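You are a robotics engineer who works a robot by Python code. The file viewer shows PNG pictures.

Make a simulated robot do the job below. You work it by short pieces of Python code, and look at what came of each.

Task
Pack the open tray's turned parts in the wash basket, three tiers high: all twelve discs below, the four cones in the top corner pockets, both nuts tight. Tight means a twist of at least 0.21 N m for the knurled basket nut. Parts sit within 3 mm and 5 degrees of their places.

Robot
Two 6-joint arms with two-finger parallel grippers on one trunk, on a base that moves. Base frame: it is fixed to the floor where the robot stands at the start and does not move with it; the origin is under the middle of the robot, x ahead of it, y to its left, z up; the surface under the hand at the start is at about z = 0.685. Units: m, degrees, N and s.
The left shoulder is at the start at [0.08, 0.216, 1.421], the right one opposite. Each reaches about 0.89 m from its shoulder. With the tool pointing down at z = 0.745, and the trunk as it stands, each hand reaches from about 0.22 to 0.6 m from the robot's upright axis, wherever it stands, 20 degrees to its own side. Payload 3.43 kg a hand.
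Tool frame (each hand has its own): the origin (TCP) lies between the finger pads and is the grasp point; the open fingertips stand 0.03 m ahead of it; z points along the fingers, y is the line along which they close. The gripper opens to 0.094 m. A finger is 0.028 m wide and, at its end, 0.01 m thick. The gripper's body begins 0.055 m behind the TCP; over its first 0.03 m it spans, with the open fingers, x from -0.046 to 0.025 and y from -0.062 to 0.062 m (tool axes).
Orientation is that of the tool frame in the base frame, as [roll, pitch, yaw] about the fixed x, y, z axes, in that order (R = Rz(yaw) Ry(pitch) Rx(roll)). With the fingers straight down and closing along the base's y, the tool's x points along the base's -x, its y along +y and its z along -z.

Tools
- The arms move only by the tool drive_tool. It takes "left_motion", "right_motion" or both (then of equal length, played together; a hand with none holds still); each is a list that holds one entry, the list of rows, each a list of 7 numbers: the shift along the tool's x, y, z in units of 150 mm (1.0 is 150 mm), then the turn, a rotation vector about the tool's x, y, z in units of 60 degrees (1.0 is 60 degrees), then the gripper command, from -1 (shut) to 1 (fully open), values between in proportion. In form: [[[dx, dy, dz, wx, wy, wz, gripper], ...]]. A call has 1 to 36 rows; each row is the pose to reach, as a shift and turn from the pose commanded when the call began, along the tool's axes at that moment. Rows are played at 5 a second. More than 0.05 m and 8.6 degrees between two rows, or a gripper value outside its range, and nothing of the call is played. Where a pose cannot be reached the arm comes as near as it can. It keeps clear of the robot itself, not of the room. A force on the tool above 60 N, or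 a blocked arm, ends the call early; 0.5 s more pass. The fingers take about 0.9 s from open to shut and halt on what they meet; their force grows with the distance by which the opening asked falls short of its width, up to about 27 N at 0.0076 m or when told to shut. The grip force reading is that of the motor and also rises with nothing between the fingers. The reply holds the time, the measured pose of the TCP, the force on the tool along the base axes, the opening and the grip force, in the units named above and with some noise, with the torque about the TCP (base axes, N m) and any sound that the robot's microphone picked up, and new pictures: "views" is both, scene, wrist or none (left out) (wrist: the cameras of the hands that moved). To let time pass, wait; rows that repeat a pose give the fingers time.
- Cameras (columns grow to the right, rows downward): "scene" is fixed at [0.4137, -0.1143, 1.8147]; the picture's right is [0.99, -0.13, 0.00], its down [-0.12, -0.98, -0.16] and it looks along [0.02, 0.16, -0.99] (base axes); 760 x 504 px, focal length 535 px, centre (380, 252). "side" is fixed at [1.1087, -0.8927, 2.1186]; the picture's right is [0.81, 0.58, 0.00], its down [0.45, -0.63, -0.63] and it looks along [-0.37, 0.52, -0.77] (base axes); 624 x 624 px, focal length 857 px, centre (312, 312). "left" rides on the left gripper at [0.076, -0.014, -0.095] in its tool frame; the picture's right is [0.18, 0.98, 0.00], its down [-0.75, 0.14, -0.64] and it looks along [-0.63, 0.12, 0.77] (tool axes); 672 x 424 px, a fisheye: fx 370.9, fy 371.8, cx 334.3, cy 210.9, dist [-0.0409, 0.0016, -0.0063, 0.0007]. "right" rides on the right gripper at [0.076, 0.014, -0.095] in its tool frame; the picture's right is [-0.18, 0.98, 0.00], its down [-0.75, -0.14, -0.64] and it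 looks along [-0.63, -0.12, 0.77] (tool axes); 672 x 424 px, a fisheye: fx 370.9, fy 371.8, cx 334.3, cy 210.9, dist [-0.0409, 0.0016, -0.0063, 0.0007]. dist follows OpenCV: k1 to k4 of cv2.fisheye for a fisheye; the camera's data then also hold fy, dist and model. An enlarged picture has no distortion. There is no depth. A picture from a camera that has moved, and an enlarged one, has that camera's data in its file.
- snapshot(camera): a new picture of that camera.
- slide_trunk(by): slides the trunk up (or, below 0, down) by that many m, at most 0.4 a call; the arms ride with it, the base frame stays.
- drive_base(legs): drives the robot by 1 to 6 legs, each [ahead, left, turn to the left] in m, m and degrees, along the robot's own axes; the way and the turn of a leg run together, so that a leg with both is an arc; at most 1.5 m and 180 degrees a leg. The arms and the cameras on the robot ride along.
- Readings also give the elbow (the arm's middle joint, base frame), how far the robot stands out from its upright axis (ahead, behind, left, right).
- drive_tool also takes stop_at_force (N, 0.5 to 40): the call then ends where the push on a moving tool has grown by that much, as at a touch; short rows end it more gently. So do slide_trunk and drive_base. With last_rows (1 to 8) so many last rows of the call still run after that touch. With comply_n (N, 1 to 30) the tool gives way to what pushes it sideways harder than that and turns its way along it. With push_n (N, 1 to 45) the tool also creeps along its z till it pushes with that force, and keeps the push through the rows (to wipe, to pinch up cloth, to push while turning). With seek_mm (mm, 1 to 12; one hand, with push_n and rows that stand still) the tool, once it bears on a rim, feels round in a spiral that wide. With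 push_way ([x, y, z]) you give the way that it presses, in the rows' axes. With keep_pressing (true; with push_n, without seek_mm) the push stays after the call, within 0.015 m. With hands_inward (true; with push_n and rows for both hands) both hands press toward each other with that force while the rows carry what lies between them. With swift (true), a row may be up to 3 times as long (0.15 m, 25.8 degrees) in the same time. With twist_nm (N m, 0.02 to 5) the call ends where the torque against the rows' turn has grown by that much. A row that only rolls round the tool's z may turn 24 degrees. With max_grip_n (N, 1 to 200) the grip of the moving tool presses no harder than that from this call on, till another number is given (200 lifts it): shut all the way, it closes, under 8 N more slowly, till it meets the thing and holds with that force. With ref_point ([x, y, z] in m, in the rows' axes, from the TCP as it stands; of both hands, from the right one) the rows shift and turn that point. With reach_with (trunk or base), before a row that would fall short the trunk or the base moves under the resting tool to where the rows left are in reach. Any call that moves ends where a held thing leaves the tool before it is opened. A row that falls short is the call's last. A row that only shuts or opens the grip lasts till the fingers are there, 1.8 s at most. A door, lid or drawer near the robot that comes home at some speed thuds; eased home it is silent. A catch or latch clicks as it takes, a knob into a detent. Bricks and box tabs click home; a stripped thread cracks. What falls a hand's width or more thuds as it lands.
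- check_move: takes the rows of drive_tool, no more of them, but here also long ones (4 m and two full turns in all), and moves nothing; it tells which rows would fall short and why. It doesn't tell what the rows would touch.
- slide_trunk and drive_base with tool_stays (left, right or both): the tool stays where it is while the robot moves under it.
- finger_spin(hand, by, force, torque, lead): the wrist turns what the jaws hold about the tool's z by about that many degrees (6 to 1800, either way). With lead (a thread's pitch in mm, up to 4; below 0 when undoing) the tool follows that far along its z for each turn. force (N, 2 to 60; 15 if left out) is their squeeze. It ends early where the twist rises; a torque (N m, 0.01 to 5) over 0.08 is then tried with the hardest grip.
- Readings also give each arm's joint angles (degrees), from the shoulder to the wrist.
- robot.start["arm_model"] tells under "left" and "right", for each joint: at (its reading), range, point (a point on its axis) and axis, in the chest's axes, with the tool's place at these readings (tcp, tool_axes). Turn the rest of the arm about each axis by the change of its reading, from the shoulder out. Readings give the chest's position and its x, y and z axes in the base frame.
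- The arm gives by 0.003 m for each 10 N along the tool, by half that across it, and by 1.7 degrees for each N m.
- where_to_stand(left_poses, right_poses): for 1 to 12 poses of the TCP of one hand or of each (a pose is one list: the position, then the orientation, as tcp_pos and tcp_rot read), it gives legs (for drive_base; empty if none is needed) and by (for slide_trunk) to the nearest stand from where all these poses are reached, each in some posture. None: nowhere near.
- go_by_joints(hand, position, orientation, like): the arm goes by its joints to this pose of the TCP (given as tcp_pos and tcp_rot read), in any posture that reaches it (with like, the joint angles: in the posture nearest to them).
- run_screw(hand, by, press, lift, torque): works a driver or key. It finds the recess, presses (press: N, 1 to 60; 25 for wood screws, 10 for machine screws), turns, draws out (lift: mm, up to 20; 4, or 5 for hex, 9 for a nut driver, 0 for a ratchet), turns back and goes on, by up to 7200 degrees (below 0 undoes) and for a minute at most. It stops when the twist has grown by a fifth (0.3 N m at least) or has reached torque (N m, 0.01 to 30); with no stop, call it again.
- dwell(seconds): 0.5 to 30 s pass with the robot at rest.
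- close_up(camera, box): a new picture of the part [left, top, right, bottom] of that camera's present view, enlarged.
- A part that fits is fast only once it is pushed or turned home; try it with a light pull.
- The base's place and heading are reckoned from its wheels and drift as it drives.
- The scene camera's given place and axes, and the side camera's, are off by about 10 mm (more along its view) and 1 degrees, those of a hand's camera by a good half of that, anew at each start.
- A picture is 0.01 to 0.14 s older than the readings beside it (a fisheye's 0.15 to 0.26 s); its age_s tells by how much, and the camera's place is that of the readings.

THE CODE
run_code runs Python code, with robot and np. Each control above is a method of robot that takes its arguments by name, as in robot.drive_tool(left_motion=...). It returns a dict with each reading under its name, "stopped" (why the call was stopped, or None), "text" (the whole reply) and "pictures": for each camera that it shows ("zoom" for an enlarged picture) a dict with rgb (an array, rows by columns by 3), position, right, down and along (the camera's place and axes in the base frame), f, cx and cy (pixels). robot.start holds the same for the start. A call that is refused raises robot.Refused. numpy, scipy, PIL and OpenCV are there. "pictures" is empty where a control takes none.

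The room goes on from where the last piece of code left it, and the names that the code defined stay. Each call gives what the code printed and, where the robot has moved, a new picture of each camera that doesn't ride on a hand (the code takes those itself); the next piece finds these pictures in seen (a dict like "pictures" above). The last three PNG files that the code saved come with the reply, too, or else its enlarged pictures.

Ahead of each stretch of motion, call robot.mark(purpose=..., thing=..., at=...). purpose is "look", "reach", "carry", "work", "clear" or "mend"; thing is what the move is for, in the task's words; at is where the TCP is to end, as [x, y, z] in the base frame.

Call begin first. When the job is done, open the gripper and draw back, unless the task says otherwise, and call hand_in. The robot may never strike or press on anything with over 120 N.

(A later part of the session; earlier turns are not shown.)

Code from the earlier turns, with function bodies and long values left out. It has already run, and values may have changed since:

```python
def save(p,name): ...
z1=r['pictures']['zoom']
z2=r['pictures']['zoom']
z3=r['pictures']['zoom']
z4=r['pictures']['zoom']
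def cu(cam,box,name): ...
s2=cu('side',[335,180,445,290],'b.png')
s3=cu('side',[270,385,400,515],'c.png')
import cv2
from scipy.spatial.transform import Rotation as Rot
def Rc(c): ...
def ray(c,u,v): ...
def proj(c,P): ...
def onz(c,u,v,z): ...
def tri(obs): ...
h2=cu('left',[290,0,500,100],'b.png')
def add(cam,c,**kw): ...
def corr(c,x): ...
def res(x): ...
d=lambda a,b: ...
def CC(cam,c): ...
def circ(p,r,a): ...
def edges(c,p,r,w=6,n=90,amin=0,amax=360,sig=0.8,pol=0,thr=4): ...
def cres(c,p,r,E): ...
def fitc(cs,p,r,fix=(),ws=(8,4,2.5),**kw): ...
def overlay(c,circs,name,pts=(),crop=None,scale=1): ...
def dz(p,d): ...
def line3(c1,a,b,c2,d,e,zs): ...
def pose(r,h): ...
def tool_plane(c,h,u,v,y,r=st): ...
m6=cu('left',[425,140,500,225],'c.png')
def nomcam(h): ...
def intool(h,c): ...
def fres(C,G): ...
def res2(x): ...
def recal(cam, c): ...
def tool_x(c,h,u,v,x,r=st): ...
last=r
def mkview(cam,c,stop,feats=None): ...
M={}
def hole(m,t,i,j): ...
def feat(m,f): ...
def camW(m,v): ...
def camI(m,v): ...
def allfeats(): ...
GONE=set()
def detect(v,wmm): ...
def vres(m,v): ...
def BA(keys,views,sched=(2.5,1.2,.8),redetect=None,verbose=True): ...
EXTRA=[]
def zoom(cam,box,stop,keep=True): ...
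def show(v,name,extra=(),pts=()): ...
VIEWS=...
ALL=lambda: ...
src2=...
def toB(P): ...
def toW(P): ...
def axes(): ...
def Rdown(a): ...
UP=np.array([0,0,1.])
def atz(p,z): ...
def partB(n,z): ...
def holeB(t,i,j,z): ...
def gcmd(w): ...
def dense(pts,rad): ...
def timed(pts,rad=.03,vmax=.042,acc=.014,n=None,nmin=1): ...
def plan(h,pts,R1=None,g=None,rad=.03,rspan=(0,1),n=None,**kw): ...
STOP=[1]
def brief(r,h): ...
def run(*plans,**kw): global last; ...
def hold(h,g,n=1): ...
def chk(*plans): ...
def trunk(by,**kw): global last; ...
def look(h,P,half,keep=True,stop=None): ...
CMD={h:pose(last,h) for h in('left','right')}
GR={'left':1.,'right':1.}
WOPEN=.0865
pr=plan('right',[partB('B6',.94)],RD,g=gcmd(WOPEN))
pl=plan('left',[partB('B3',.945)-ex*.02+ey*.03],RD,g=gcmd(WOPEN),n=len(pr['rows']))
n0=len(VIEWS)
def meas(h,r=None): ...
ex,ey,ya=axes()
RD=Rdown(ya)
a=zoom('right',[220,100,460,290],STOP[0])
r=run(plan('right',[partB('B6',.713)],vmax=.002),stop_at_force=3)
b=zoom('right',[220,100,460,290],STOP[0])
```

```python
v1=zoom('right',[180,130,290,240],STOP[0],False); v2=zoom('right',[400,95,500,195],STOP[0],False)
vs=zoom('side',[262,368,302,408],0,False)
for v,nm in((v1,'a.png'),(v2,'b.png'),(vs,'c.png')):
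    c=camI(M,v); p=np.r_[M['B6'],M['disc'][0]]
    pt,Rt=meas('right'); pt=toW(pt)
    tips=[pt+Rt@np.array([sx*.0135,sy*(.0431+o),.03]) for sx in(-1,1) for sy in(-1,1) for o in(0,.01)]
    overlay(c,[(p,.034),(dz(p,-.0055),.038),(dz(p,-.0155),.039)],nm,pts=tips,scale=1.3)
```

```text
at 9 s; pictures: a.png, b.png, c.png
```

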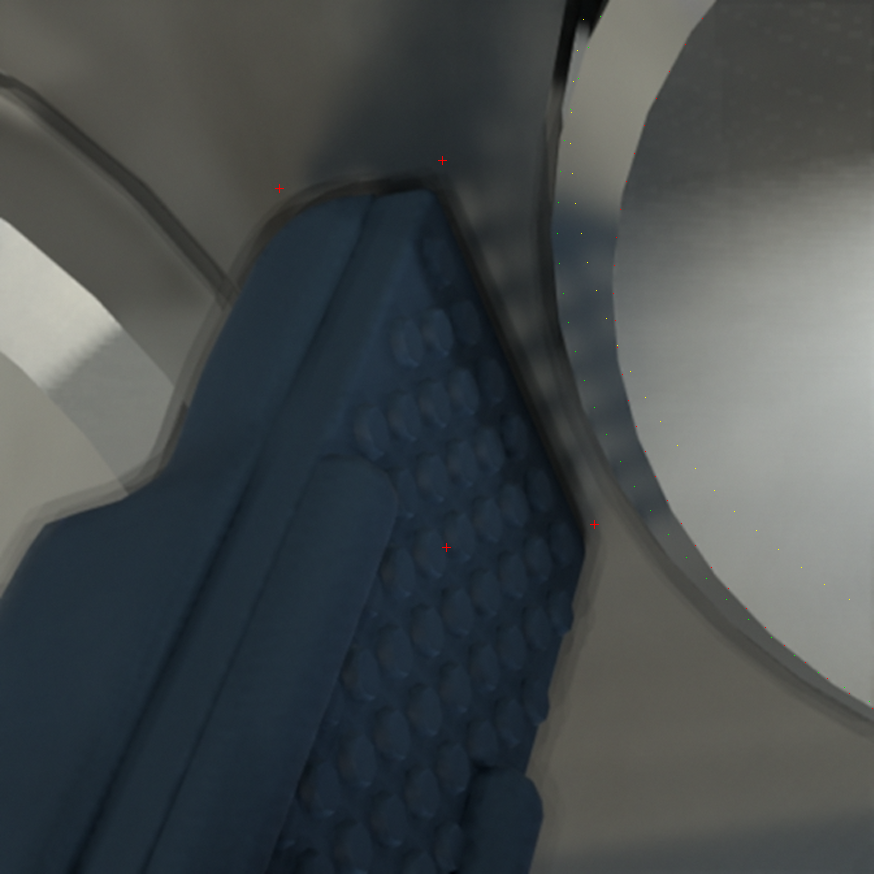

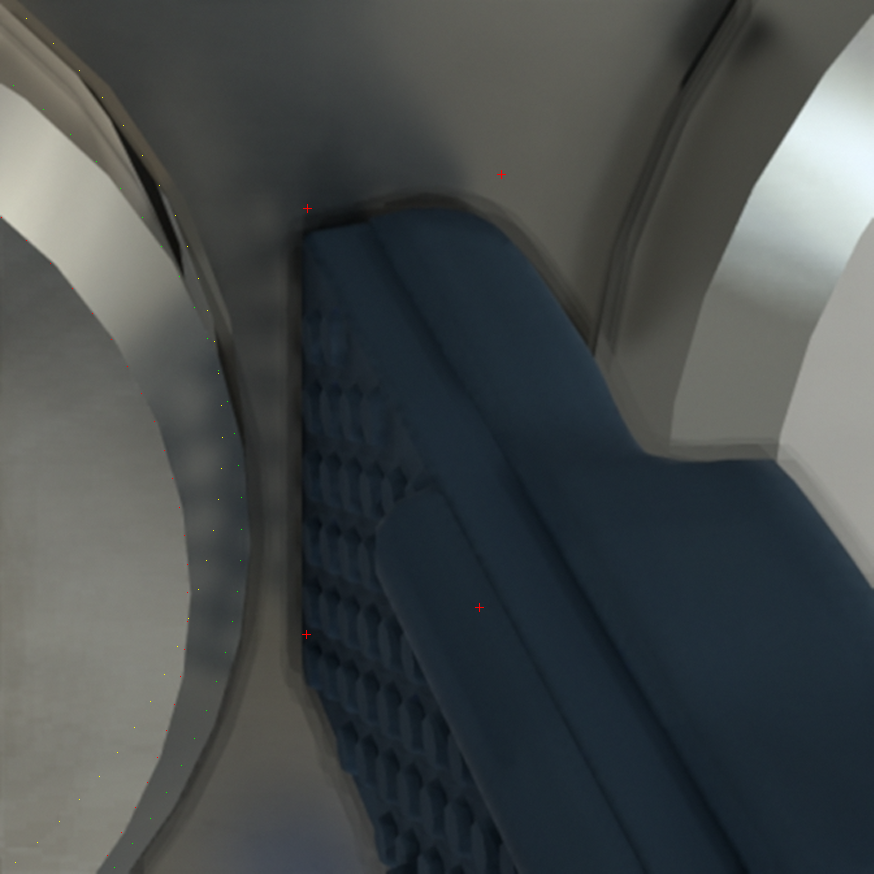

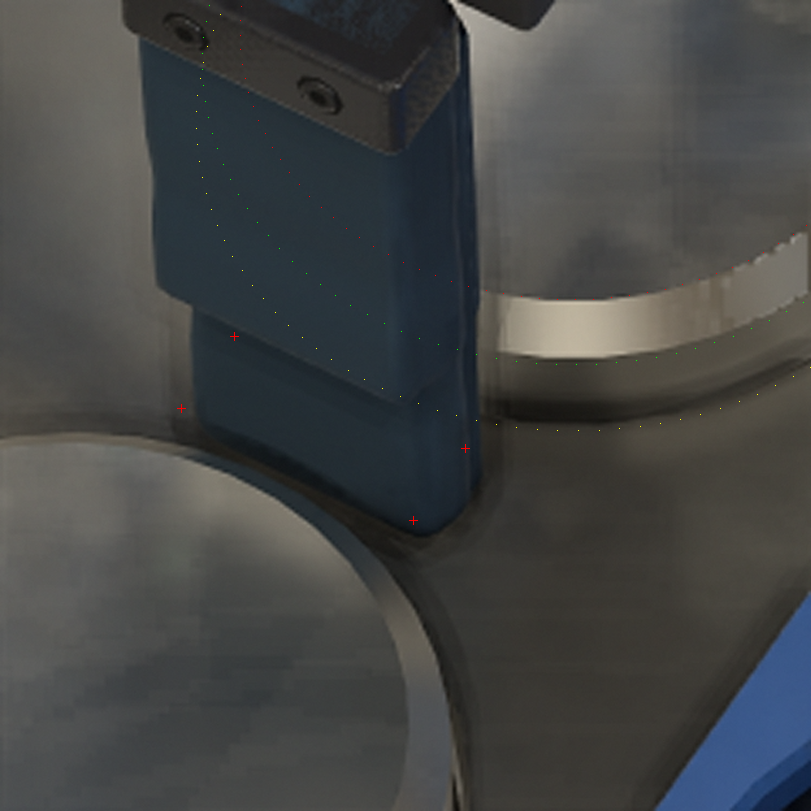

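```python
def cW(cam,c,stop): return camW(M,mkview(cam,c,stop))
print('B',tri([(cW('left',h2,0),580,264),(cW('scene',z4,0),343,46)]))
print('D',tri([(cW('left',m6,0),128,342),(cW('side',z3,0),500,68),(cW('scene',z1,0),266,26)]))
print('slot',tri([(cW('left',h2,0),571,467),(cW('side',s2,0),577,222)]))
print('slot R',tri([(cW('scene',z2,0),371,455),(cW('side',s3,0),89,577)]))
print(M['disc'])
```

```text
B (array([0.4261, 0.4507, 0.7101]), [np.float64(0.0006190146942656588), np.float64(0.0006213107009859935)])
D (array([0.6268, 0.4767, 0.6933]), [np.float64(0.0014550334588953888), np.float64(0.0007016402137837927), np.float64(0.0020309826784080287)])
slot (array([0.4914, 0.4898, 0.6903]), [np.float64(0.0009879208919658692), np.float64(0.0009869734389030512)])
slot R (array([ 0.646 , -0.3133,  0.6837]), [np.float64(0.00387192872551183), np.float64(0.003872465810410347)])
[0.7055 0.034 ]
at 9 s; pictures: none, as the robot has not moved
```

```python
EXTRA[:]=[lambda m:(m['disc'][0]-.7078)/.0006]
VIEWS[:]=[v for v in VIEWS if v['stop']!=4]
SD=BA(ALL(),VIEWS,sched=(1.2,.8))
ex,ey,ya=axes(); RD=Rdown(ya)
print(partB('B6',.724),meas('right')[0])
for i in(-1,0,1): print(holeB('S',i,-1,.75),holeB('S',i,1,.75))
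```

```text
cal_scene [-9.1 -0.5 -2.7] [-1.05  0.33 -0.1 ] +- [1.5 1.2 1. ] [0.06 0.07 0.05]
cal_side [-2.4  1.1  2.4] [0.76 0.16 0.41] +- [1.5 1.1 1.7] [0.03 0.04 0.04]
cal_left [-6.5 -0.1 -7. ] [-0.35  0.19 -0.25] +- [0.1 0.3 0.6] [0.04 0.04 0.03]
cal_right [ -2.2   2.  -11.2] [0.02 0.33 0.3 ] +- [0.1 0.3 0.6] [0.04 0.04 0.03]
G [ 0.0137  0.0477  0.0294  0.0242  0.0393  0.0216 -0.0644] +- [0.0001 0.0003 0.0005 0.0004 0.0003 0.0001 0.0005]
drift [-0.0028  0.0008  0.0017] +- [0.0004 0.0004 0.0007]
S [0.6544 0.1128 0.0868] +- [0.0006 0.0004 0.001 ]
L [0.6368 0.3173 0.0873] +- [0.0006 0.0004 0.001 ]
R [ 0.6725 -0.0913  0.0872] +- [0.0006 0.0005 0.001 ]
tier [0.71   0.095  0.0396 0.7109 0.7053 0.0399 0.0396] +- [0.0006 0.0001 0.     0.0006 0.0006 0.0001 0.0002]
disc [0.7076 0.034 ] +- [0.0006 0.    ]
cone [0.7305 0.021 ] +- [0.0006 0.    ]
nut [0.7174 0.0132] +- [0.0006 0.    ]
pn_left_0 [ 0.  -0.4  0.3] [-0.01  0.08  0.03] +- [0.4 0.3 0.3] [0.04 0.04 0.03]
pn_right_0 [ 0.   0.2 -0. ] [ 0.06 -0.03  0.01] +- [0.4 0.3 0.3] [0.04 0.04 0.04]
pn_left_1 [-0.8 -0.5  0.3] [0.05 0.01 0.01] +- [0.3 0.3 0.3] [0.04 0.03 0.03]
pn_right_1 [0.  0.5 0.4] [-0.02 -0.02 -0.04] +- [0.3 0.3 0.2] [0.04 0.03 0.03]
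pn_right_2 [0.1 0.3 0. ] [-0.05  0.06  0.06] +- [0.3 0.3 0.2] [0.04 0.03 0.03]
pn_left_2 [ 0.5  0.2 -1.2] [-0.05 -0.06  0.02] +- [0.3 0.3 0.3] [0.04 0.03 0.03]
pn_right_3 [ 0.5  0.7 -0.4] [-0.02  0.02 -0.  ] +- [0.3 0.3 0.3] [0.05 0.05 0.05]
pn_left_3 [ 0.2 -0.9 -0. ] [ 0.03  0.01 -0.  ] +- [0.3 0.3 0.3] [0.05 0.05 0.04]
pn_right_5 [ 0.  -0.1  0.3] [0. 0. 0.] +- [0.3 0.3 0.3] [0.05 0.05 0.05]
[('s', 0, 15, 0.46), ('s', 0, 12, 0.37), ('s', 0, 17, 0.44), ('s', 0, 13, 0.36), ('s', 0, 23, 0.46), ('s', 0, 7, 0.36), ('s', 0, 6, 0.2), ('s', 0, 8, 0.46), ('s', 0, 6, 0.18), ('s', 0, 7, 0.22), ('l', 0, 8, 0.49), ('l', 0, 4, 0.38), ('l', 0, 16, 0.27), ('l', 0, 8, 0.33), ('r', 0, 5, 0.46), ('r', 0, 11, 0.37), ('r', 0, 16, 0.38), ('l', 1, 8, 0.51), ('r', 1, 6, 0.51), ('r', 1, 12, 0.32), ('r', 1, 9, 0.37), ('l', 1, 20, 0.34), ('s', 0, 13, 0.37), ('s', 0, 6, 0.24), ('r', 2, 9, 0.27), ('r', 2, 14, 0.34), ('r', 2, 3, 0.19), ('l', 2, 7, 0.33), ('l', 2, 14, 0.28), ('r', 3, 3, 0.34), ('l', 3, 2, 0.3), ('r', 3, 1, 0.25), ('l', 3, 2, 0.24), ('r', 5, 1, 0.17)]
[ 0.4753 -0.0773  0.724 ] [ 0.4755 -0.0777  0.724 ]
[0.5667 0.0564 0.75  ] [0.5586 0.1511 0.75  ]
[0.6614 0.0645 0.75  ] [0.6533 0.1591 0.75  ]
[0.756  0.0726 0.75  ] [0.7479 0.1672 0.75  ]
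at 9 s; pictures: none, as the robot has not moved
```

```python
CMD['right']=(np.array([0.4755,-0.0776,0.7238]),RD)
r=run(plan('right',[partB('B6',.7247)],RD,g=-1,nmin=1) if False else plan('right',[partB('B6',.7247)],RD,g=gcmd(.078),n=1))if False else None
p=plan('right',[partB('B6',.7247)],RD,g=-1,n=5); r=run(p)
T=holeB('S',1,-1,.79)
p=plan('right',[partB('B6',.79),T-ex*.015-ey*.04,T,atz(T,.765)],RD,rad=[(.012,.03),.04,(.02,.012)]); chk(p)
```

```text
right t=11.8 pos [0.4768, -0.0767, 0.7253] rot [180.0, 0.0, -174.9] F [0.4, 0.6, 0.2] T [0.0, 0.0, -0.02] w 0.0744 gf 27.3 H 1.266 q [-10.7, -13.9, 0.0, 115.1, 0.0, -101.2, 10.8] | stopped: None | ["right joints allow a turn about the tool's z of: [160.0, -180.0]"]
   err mm [1.5 0.6 0.6] rows 5
every row is in reach
at 12 s; pictures: scene, side
```

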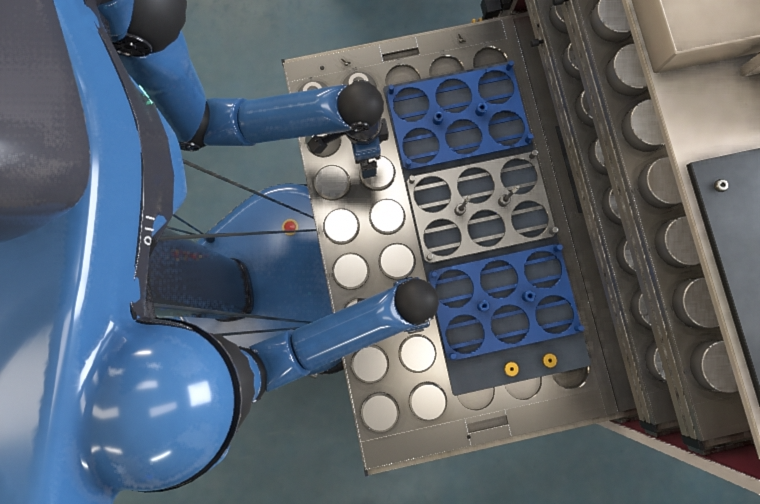

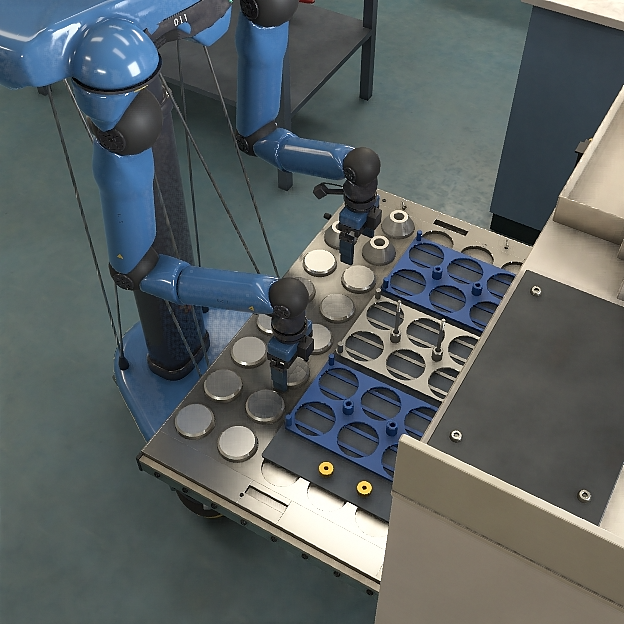

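```python
def camT(h,c):
    c2=intool(h,c); c2=corr(c2,M['cal_'+h]); c2['rgb']=c['rgb']; return c2
def inhand(h,kind='disc',name=None,box=None):
    box=box or ([220,100,460,300] if h=='right' else [220,100,470,300])
    c=camT(h,robot.close_up(camera=h,box=box)['pictures']['zoom'])
    z={'disc':.0172,'cone':-.0057}[kind]; r=M[kind][1]
    x,e,n=fitc([c],np.array([0,0,z]),r,fix='r',ws=(16,8,4,2),thr=2)
    if name: overlay(c,[(x[:3],r)],name)
    print('in hand mm',(x[:3]*1e3).round(1),round(e,2),n); return x[:3],e,c
inhand('right')
robot.mark(purpose='carry',thing='disc to the far right pocket of the bottom tier',at=atz(T,.745).tolist())
r=run(p)
o,e,c=inhand('right',name='a.png')
r2=robot.snapshot(camera='right'); save(r2['pictures']['right'],'b.png')
q=cu('scene',[470,160,590,270],'c.png')
```

```text
in hand mm [ 1.2 -0.1 17.3] 0.21 83
right t=15.1 pos [0.759, 0.0728, 0.7674] rot [180.0, 0.0, -174.9] F [-0.5, 0.0, -2.5] T [0.0, 0.0, 0.0] w 0.0744 gf 26.6 H 1.266 q [-17.4, 41.0, 0.0, 47.6, 0.0, -88.6, 17.4] | stopped: None | ["right joints allow a turn about the tool's z of: [150.0, -190.0]"]
   err mm [3.  0.2 2.4] rows 15
in hand mm [ 1.1 -0.1 17.4] 0.19 83
at 15 s; pictures: scene, side, a.png, b.png, c.png
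```

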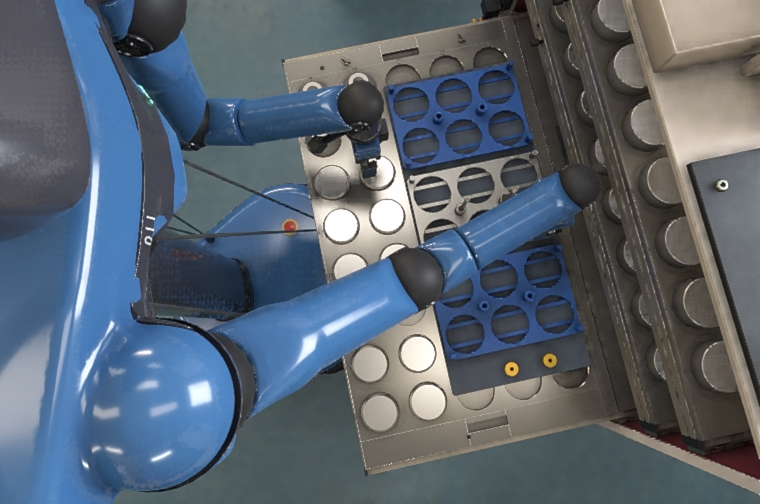

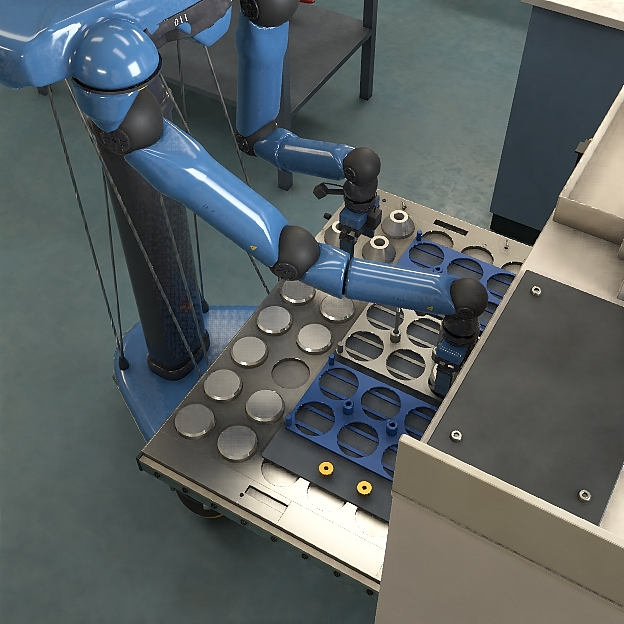

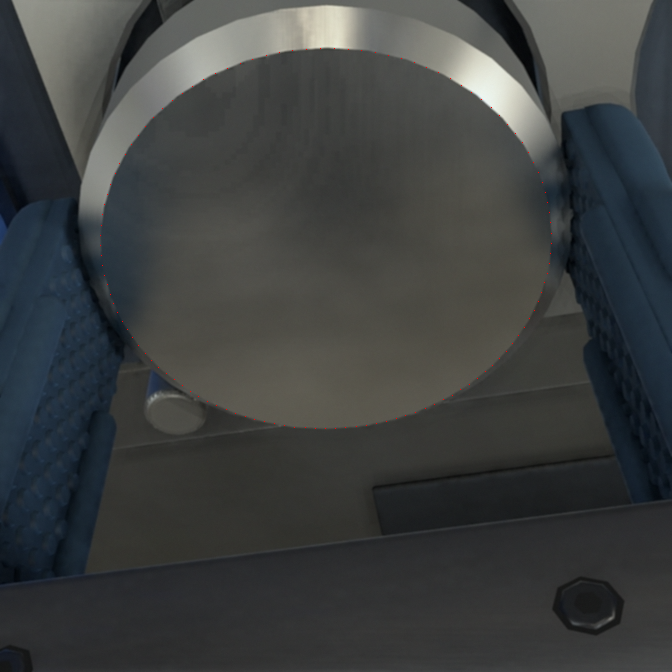

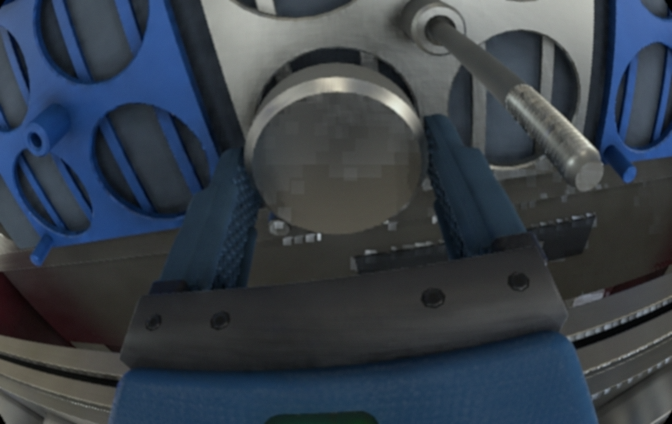

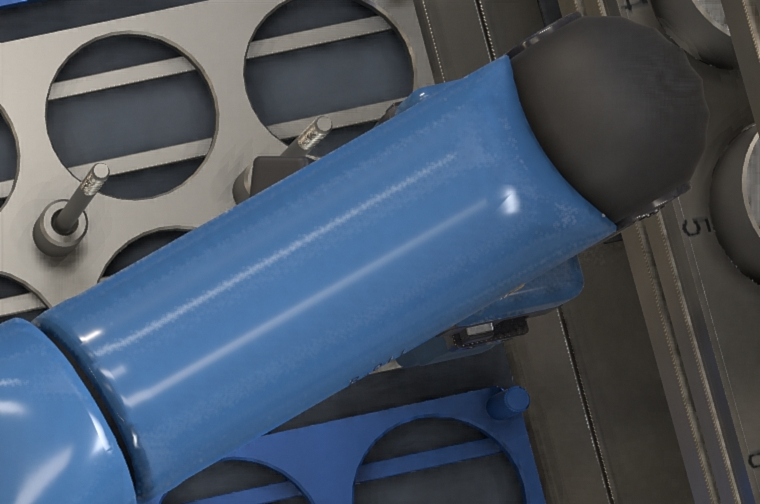

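```python
GONE.add('B6')
def toolW(h,v):
    c=camW(M,v); t=corr(nomcam(h),M['cal_'+h]); R=Rc(c)@Rc(t).T; return c['position']-R@t['position'],R
def locate(h,boxes,feats=None,keep=True,names=None):
    vs=[zoom(h,b,STOP[0],keep) for b in boxes]
    for v in vs:
        if feats is not None: v['feats']=list(feats)
    SD=BA([],vs,sched=(2.5,1.2,.8),verbose=False); k='pn_%s_%s'%(h,STOP[0])
    p,R=toolW(h,vs[0]); print('vis-meas mm',((toB(p)-meas(h)[0])*1e3).round(1),'pn',(M[k][:3]*1e3).round(1),'sd',(SD[k][:3]*1e3).round(1),[(len(v['E']),round(float(np.median(np.abs(vres(M,v)))),2)) for v in vs if v['E']])
    if names:
        for v,nm in zip(vs,names): show(v,nm)
    return toB(p),R
pv,Rv=locate('right',[[10,0,230,230],[420,0,620,190],[230,0,440,110]],names=['a.png','b.png','c.png'])
print(pv,T)
```

```text
vis-meas mm [-1.4 -0.6 -0.2] pn [-0.3  0.3 -0.1] sd [0.2 0.2 0.2] [(7, 0.39), (1, 0.49)]
[0.7576 0.0722 0.7672] [0.756  0.0726 0.79  ]
at 15 s; pictures: a.png, b.png, c.png
```

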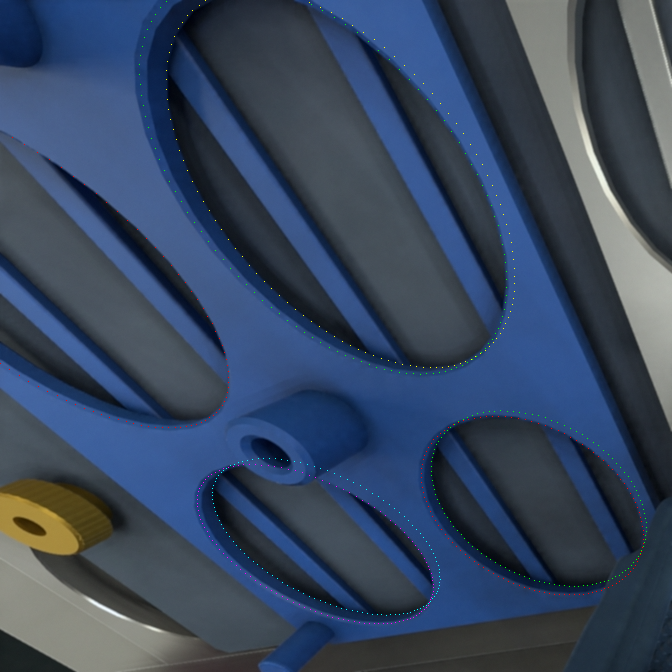

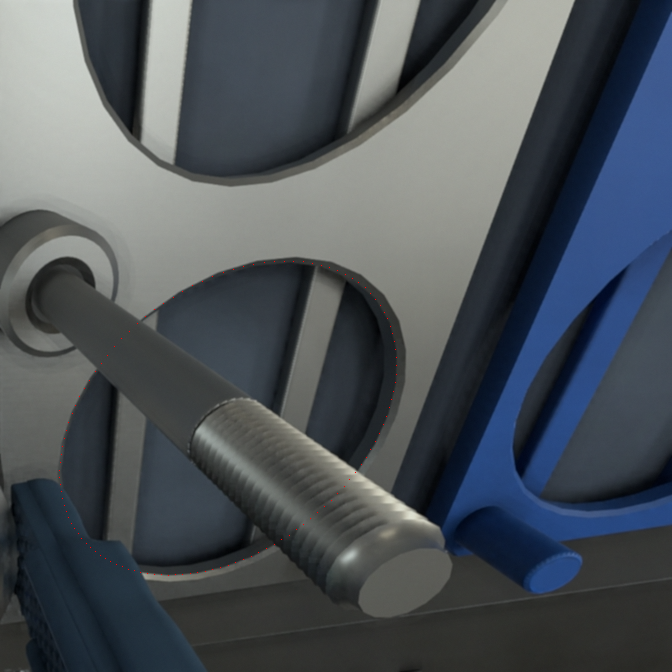

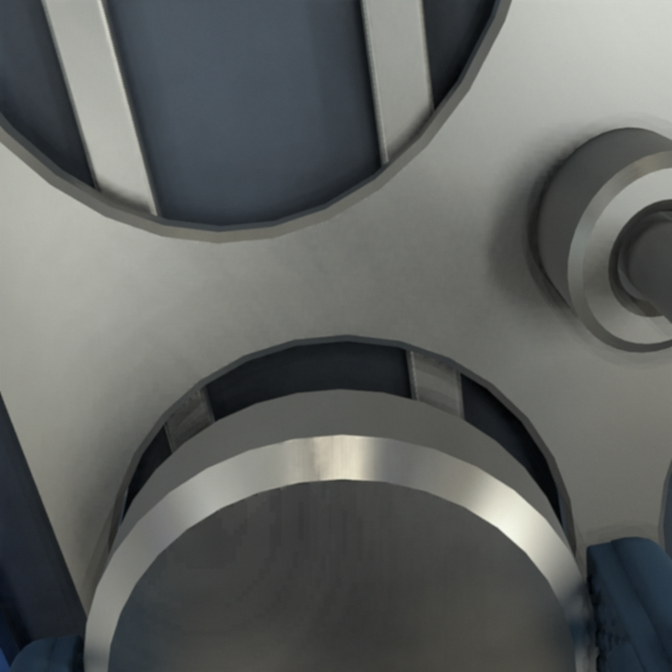

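```python
c=camT('right',VIEWS[-1]['c'])
print(fitc([c],np.array([o[0],o[1],.038]),.038,fix='xyr',ws=(25,8,3),amin=-35,amax=35,thr=2))
print(fitc([c],np.array([o[0],o[1],.0228]),.038,fix='xyr',ws=(10,5,3),amin=-35,amax=35,thr=2))
cw=camI(M,VIEWS[-1]); hp=np.r_[hole(M,'S',1,-1),.711]
overlay(cw,[(hp,.040),(dz(hp,-.001),.039),(np.r_[hole(M,'S',0,-1),.711],.040),(np.r_[hole(M,'S',0,-1),.710],.039),(np.r_[hole(M,'S',0,-1),.705],.039)],'a.png',scale=1.4)
```

```text
(array([ 0.0011, -0.0001,  0.0394,  0.038 ]), np.float64(0.1978967443624878), 90)
(array([ 0.0011, -0.0001,  0.0214,  0.038 ]), np.float64(0.24111145595047784), 90)
at 15 s; pictures: a.png
```

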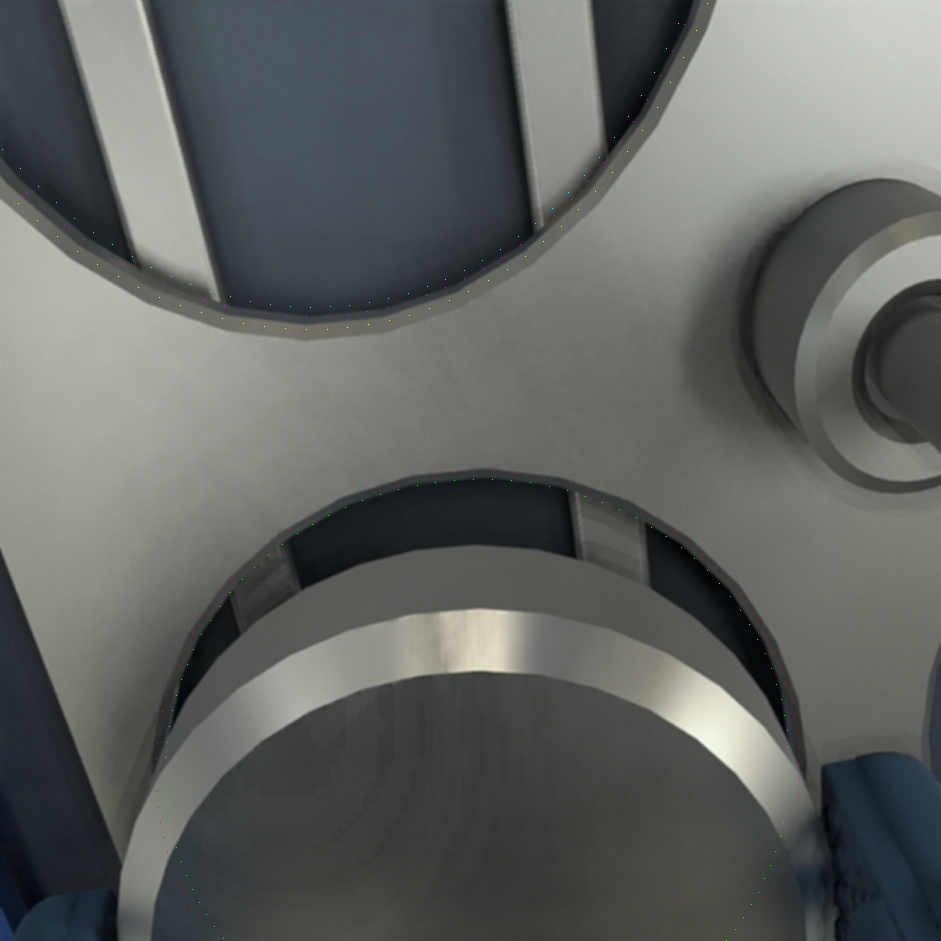

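```python
CMD['right']=(np.array([0.7578,0.0723,0.7672]),RD)
tgt=atz(T,.7435)-RD[:,0]*o[0]-RD[:,1]*o[1]
r=run(plan('right',[atz(tgt,.757),tgt],RD,rad=.004,vmax=.005,acc=.0015),stop_at_force=6)
o,e,c=inhand('right',name='a.png')
q=zoom('right',[230,30,440,240],STOP[0],False); save(q['c'],'b.png')
```

```text
right t=16.6 pos [0.7568, 0.0729, 0.7457] rot [180.0, -0.1, -174.9] F [-0.8, 0.9, 0.6] T [-0.02, 0.1, 0.01] w 0.0744 gf 27.1 H 1.266 q [-17.5, 42.0, 0.0, 41.6, 0.0, -83.7, 17.5] | stopped: None | ["right joints allow a turn about the tool's z of: [150.0, -190.0]"]
   err mm [-0.3  0.2  2.2] rows 6
in hand mm [ 1.1 -0.1 17.4] 0.24 71
at 17 s; pictures: scene, side, a.png, b.png
```

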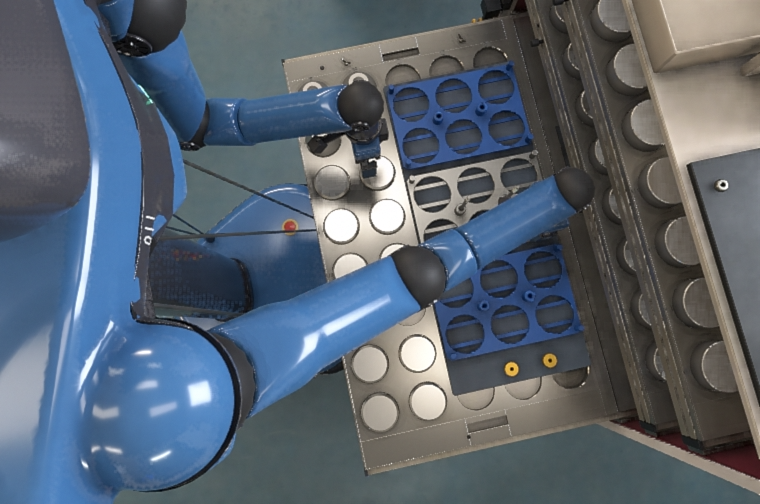

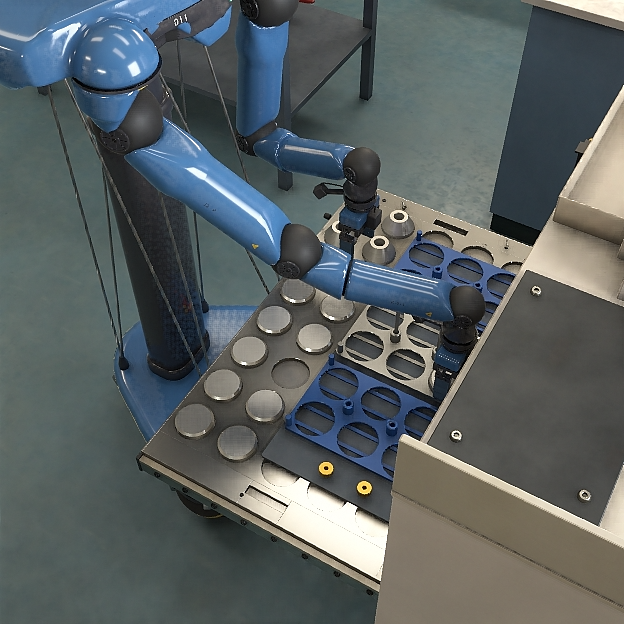

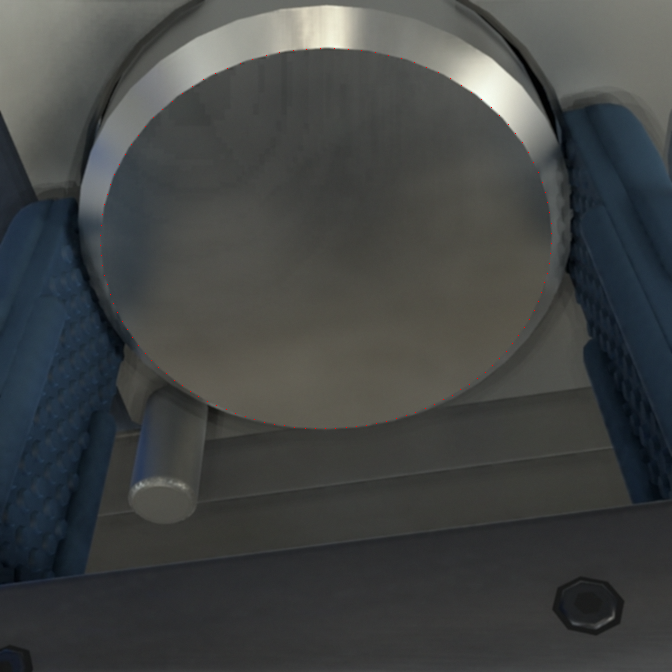

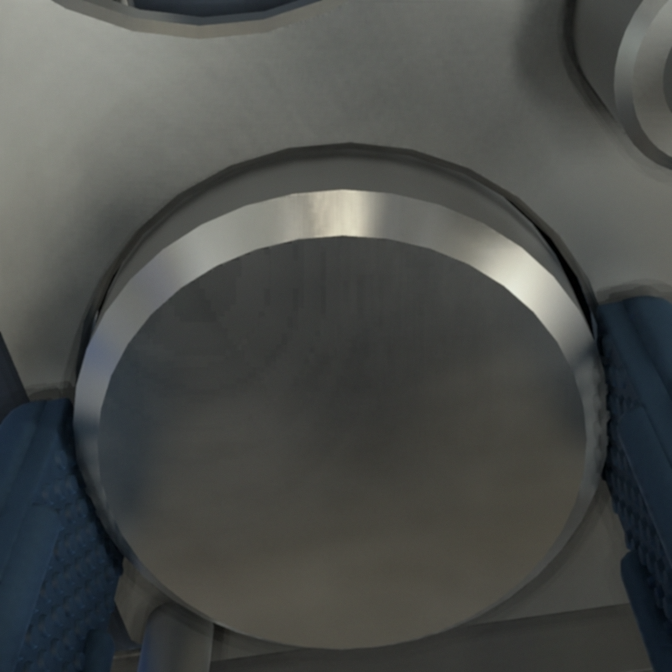

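```python
src3='''
ZG=.7250; LOG=[]
def err_model(h,p):
    return np.zeros(3)
def sync(h,p=None,w=.7):
    m=meas(h)[0] if p is None else p
    CMD[h]=(CMD[h][0]+w*(m-CMD[h][0]),CMD[h][1])
def release(h,thing,w=None):
    robot.mark(purpose='clear',thing=thing,at=CMD[h][0].tolist())
    r=run(hold(h,gcmd(w or WOPEN))); sync(h,w=.6); return r
def side(h): return -1 if h=='right' else 1
def outway(h,i,j,P):
    # via points that keep the inner finger clear of the rods, from the tray side to pocket (i,j)
    if i<0: return []
    return [P-ex*.012+ey*j*.042]
def togrip(h,name,via,zc,zend=.7275,bias=(0,0,0),thing='disc'):
    P=partB(name,ZG); robot.mark(purpose='reach',thing=thing,at=P.tolist())
    p0=CMD[h][0]; pts=[atz(p0,zc)] if p0[2]<zc-.004 else []; rad=[(.012,.025)]*len(pts)
    pts+=[atz(q,zc) for q in via]; rad+=[.04]*len(via)
    b=np.array(bias); pts+=[atz(P,min(zc,.775))+b,atz(P,zend)+b]; rad+=[(.04,.02)]
    r=run(plan(h,pts,RD,g=gcmd(WOPEN),rad=rad)); sync(h); return r
def seepart(h,name,nm=None):
    kind='cone' if name[1] in '12' else 'disc'
    c=camT(h,robot.close_up(camera=h,box=[220,100,460,300] if h=='right' else [220,100,470,300])['pictures']['zoom'])
    p,R=CMD[h]; x0=R.T@(partB(name,M[kind][0])-p)
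    x,e,n=fitc([c],x0,M[kind][1],fix='r',ws=(16,8,4,2),thr=2)
    if nm: overlay(c,[(x[:3],M[kind][1])],nm)
    print('part in tool mm',(x[:3]*1e3).round(1),'expected',(x0*1e3).round(1),round(e,2),n)
    return (x[:3] if e<.6 and np.abs(x[:3]-x0).max()<.005 else x0)
def grip(h,name,x):
    kind='cone' if name[1] in '12' else 'disc'
    p,R=CMD[h]; want=np.array([0,0,ZG-M[kind][0]]); d=x-want
    rows=[[*map(float,d/.15),0,0,0,GR[h]]]*(2 if np.abs(d).max()>.0015 else 1)+[[*map(float,d/.15),0,0,0,-1.]]
    r=run(dict(h=h,rows=rows,P=np.array([p+R@d]),R=R,g=-1)); GONE.add(name)
    CMD[h]=(partB(name,ZG),R)
    assert .072<r[h+'_width']<.077 and r[h+'_grip_force']>20, 'grip'
    return r
'''
exec(src3)
release('right','disc in the far right pocket')
P=holeB('S',1,-1,.78)
togrip('right','A6',outway('right',1,-1,P),.782)
x=seepart('right','A6','a.png')
```

```text
right t=17.4 pos [0.7567, 0.0736, 0.7438] rot [180.0, -0.1, -174.9] F [0.1, -0.4, 0.3] T [-0.02, -0.04, -0.02] w 0.0867 gf 0.0 H 1.266 q [-17.5, 42.2, 0.0, 41.1, 0.0, -83.3, 17.5] | stopped: None | ["right joints allow a turn about the tool's z of: [150.0, -190.0]"]
   err mm [-0.4  0.9  0.3] rows 1
right t=21.2 pos [0.3755, -0.0859, 0.7251] rot [180.0, -0.1, -174.9] F [-0.5, -0.9, 0.5] T [0.0, 0.0, -0.02] w 0.0867 gf 0.1 H 1.266 q [-17.4, -30.4, 0.0, 126.2, 0.0, -95.9, 17.4] | stopped: None | ["right joints allow a turn about the tool's z of: [150.0, -190.0]"]
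   err mm [ 0.2 -0.2 -2.4] rows 17
part in tool mm [-0.8  0.3 20.5] expected [ 0.2  0.1 18.3] 0.21 88
at 21 s; pictures: scene, side, a.png
```

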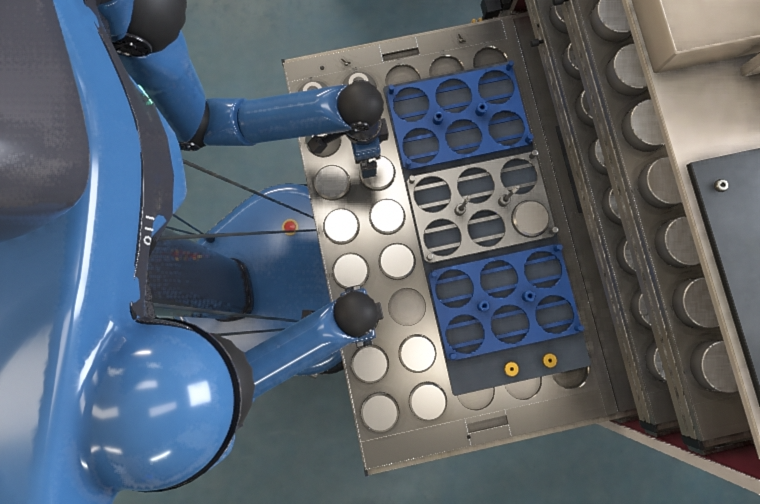

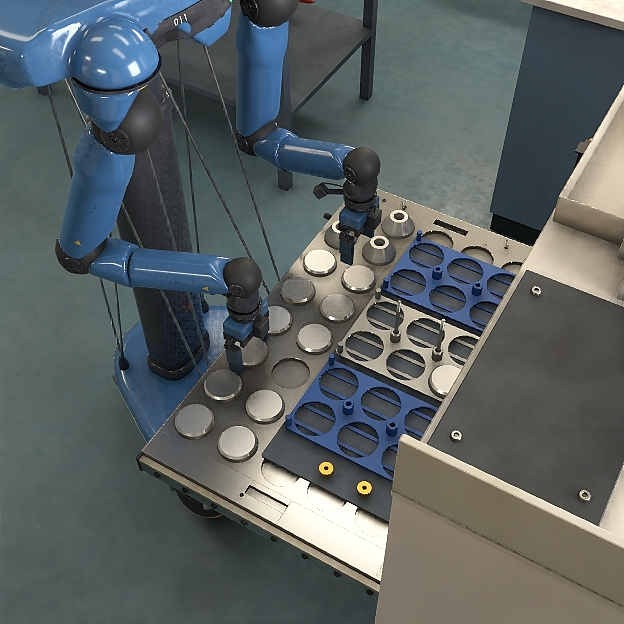

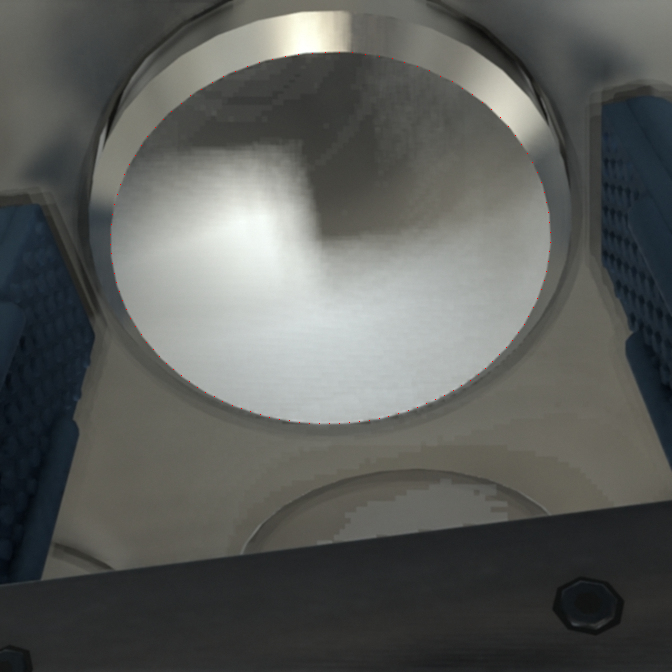

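```python
def meas2(h):
    c=robot.snapshot(camera=h)['pictures'][h]; t=nomcam(h); R=Rc(c)@Rc(t).T; return c['position']-R@t['position'],R
print(meas2('right')[0],meas('right')[0],CMD['right'][0],'vis',partB('A6',M['disc'][0])-RD@x)
print(meas2('left')[0],meas('left')[0],CMD['left'][0])
src4='''
def seat(k): return .7053+.0394+k*PITCH
PITCH=.036
def carry(h,k,i,j,thing,kind='disc',via=None,zc=None,check=True,vmax=.042):
    o,e,c=inhand(h,kind)
    if e>.6 or np.abs(o[:2]).max()>.004: o=np.zeros(3)
    T=holeB(TIER[k],i,j,seat(k))-RD[:,0]*o[0]-RD[:,1]*o[1]
    robot.mark(purpose='carry',thing=thing,at=T.tolist())
    zc=zc or .79+k*PITCH; p0=CMD[h][0]
    via=[atz(q,zc) for q in outway(h,i,j,T)] if via is None else via
    pts=[atz(p0,min(zc,.79))]+via+[atz(T,zc),T+UP*.014]
    p=plan(h,pts,RD,g=-1,rad=[(.02,.03)]+[.04]*len(via)+[(.02,.012)],vmax=vmax)
    if check: chk(p)
    r=run(p); return T
TIER={0:'S',1:'S',2:'S'}
def lower(h,T,pv):
    CMD[h]=(pv,RD); tg=T-UP*.001
    r=run(plan(h,[atz(tg,tg[2]+.009),tg],RD,rad=.004,vmax=.005,acc=.0015),stop_at_force=6); return r
'''
exec(src4)
grip('right','A6',x)
T=carry('right',0,0,-1,'disc to the middle right pocket of the bottom tier')
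GONE.add(('S',1,-1))
pv,Rv=locate('right',[[10,0,230,230],[420,0,620,190]],names=['a.png','b.png'])
print(pv,meas2('right')[0],CMD['right'][0]); o,e,c=inhand('right')
```

```text
[ 0.3739 -0.0865  0.7246] [ 0.3755 -0.0859  0.7251] [ 0.3754 -0.0859  0.7258] vis [ 0.3745 -0.0861  0.7281]
[0.4266 0.2432 0.7908] [0.4252 0.2426 0.7905] [0.4253 0.2436 0.7901]
right t=22.9 pos [0.3751, -0.0842, 0.7259] rot [180.0, 0.0, -175.0] F [-1.3, -0.7, 5.7] T [0.01, -0.01, -0.13] w 0.0755 gf 27.3 H 1.266 q [-17.8, -30.4, 0.0, 126.1, 0.0, -95.8, 17.9] | stopped: None | ["right joints allow a turn about the tool's z of: [150.0, -190.0]"]
   err mm [-1.1  1.3  3.1] rows 3
in hand mm [-1.1 -0.1 17.3] 0.19 85
every row is in reach
right t=26.4 pos [0.6589, 0.065, 0.7582] rot [180.0, 0.0, -175.0] F [-0.2, -0.8, -2.6] T [0.02, -0.02, 0.01] w 0.0755 gf 26.6 H 1.266 q [-21.0, 22.1, 0.0, 77.9, 0.0, -100.0, 21.1] | stopped: None | ["right joints allow a turn about the tool's z of: [150.0, -190.0]"]
   err mm [-1.4  0.5 -0.5] rows 15
vis-meas mm [1.3 0.8 0.3] pn [-0.   0.   0.3] sd [0.2 0.2 0.2] [(6, 0.27), (1, 0.57)]
[0.6602 0.0658 0.7585] [0.66   0.0658 0.7587] [0.6603 0.0645 0.7587]
in hand mm [-1.1 -0.1 17.4] 0.21 80
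at 26 s; pictures: scene, side, a.png, b.png
```

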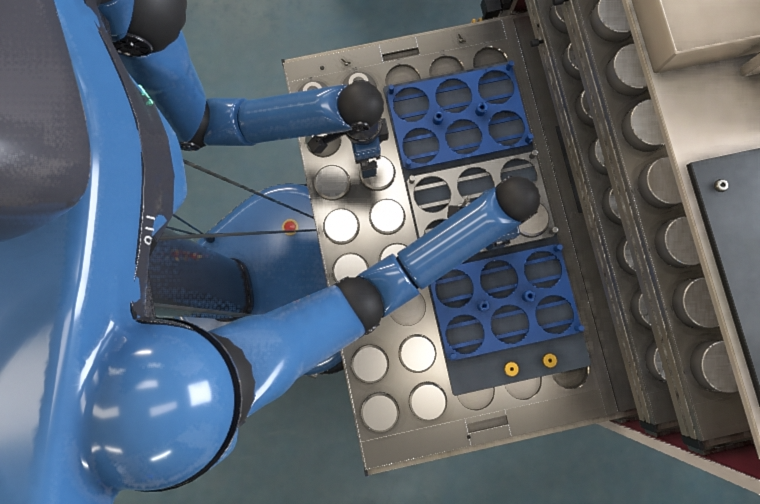

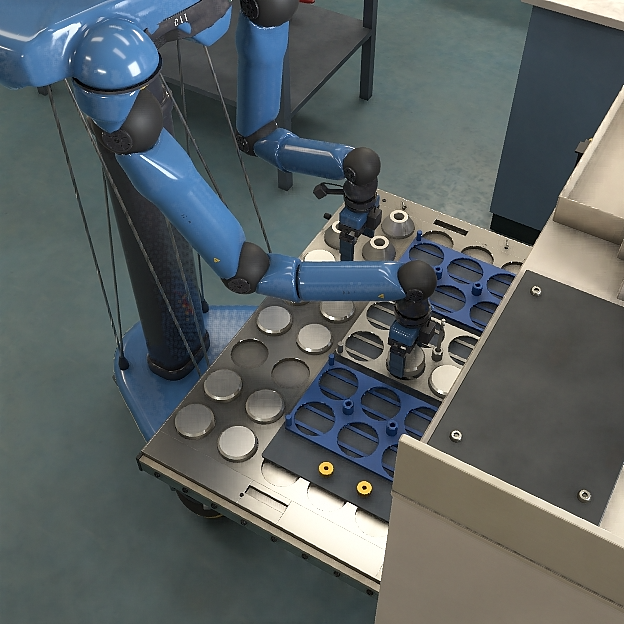

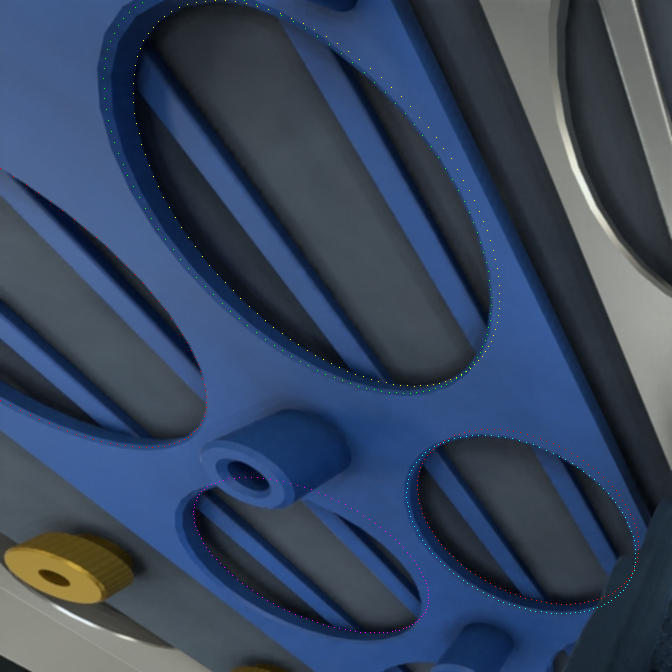

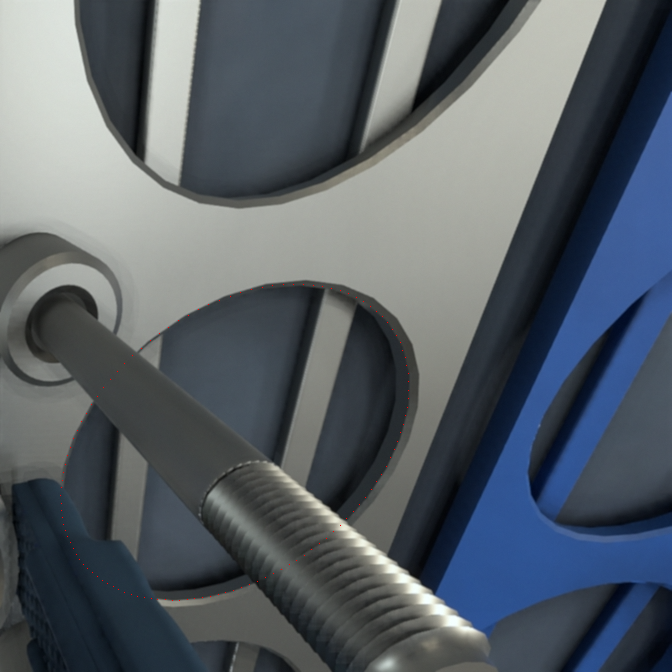

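```python
v_old=VIEWS[-2]; print(v_old['c']['age_s'],v_old['c']['position'],VIEWS[-1]['c']['position'])
r=robot.close_up(camera='right',box=[10,0,230,230]); c=r['pictures']['zoom']; print(c['age_s'],c['position'],r.get('time'),r['text'])
a=cv2.cvtColor(v_old['c']['rgb'],cv2.COLOR_RGB2GRAY).astype(np.float32); b=cv2.cvtColor(c['rgb'],cv2.COLOR_RGB2GRAY).astype(np.float32)
print(cv2.phaseCorrelate(a,b),np.abs(a-b).mean())
fl=cv2.calcOpticalFlowFarneback(a,b,None,.5,3,41,3,7,1.5,0); print(fl[380,400],fl[470,250],fl[570,60],fl[600,560])
```

```text
0.204 [0.5827 0.0732 0.8538] [0.5827 0.0732 0.8538]
0.204 [0.5827 0.0732 0.8538] None 1.31 times; it has an f, cx and cy of its own
((0.5032043298824647, 0.4942944690072295), 1.0015153556080676) 0.8515603
[0.0304 0.0168] [-0.0133 -0.008 ] [-0.0026  0.003 ] [ 0.0148 -0.0139]
at 26 s; pictures: 107_zoom.png
```

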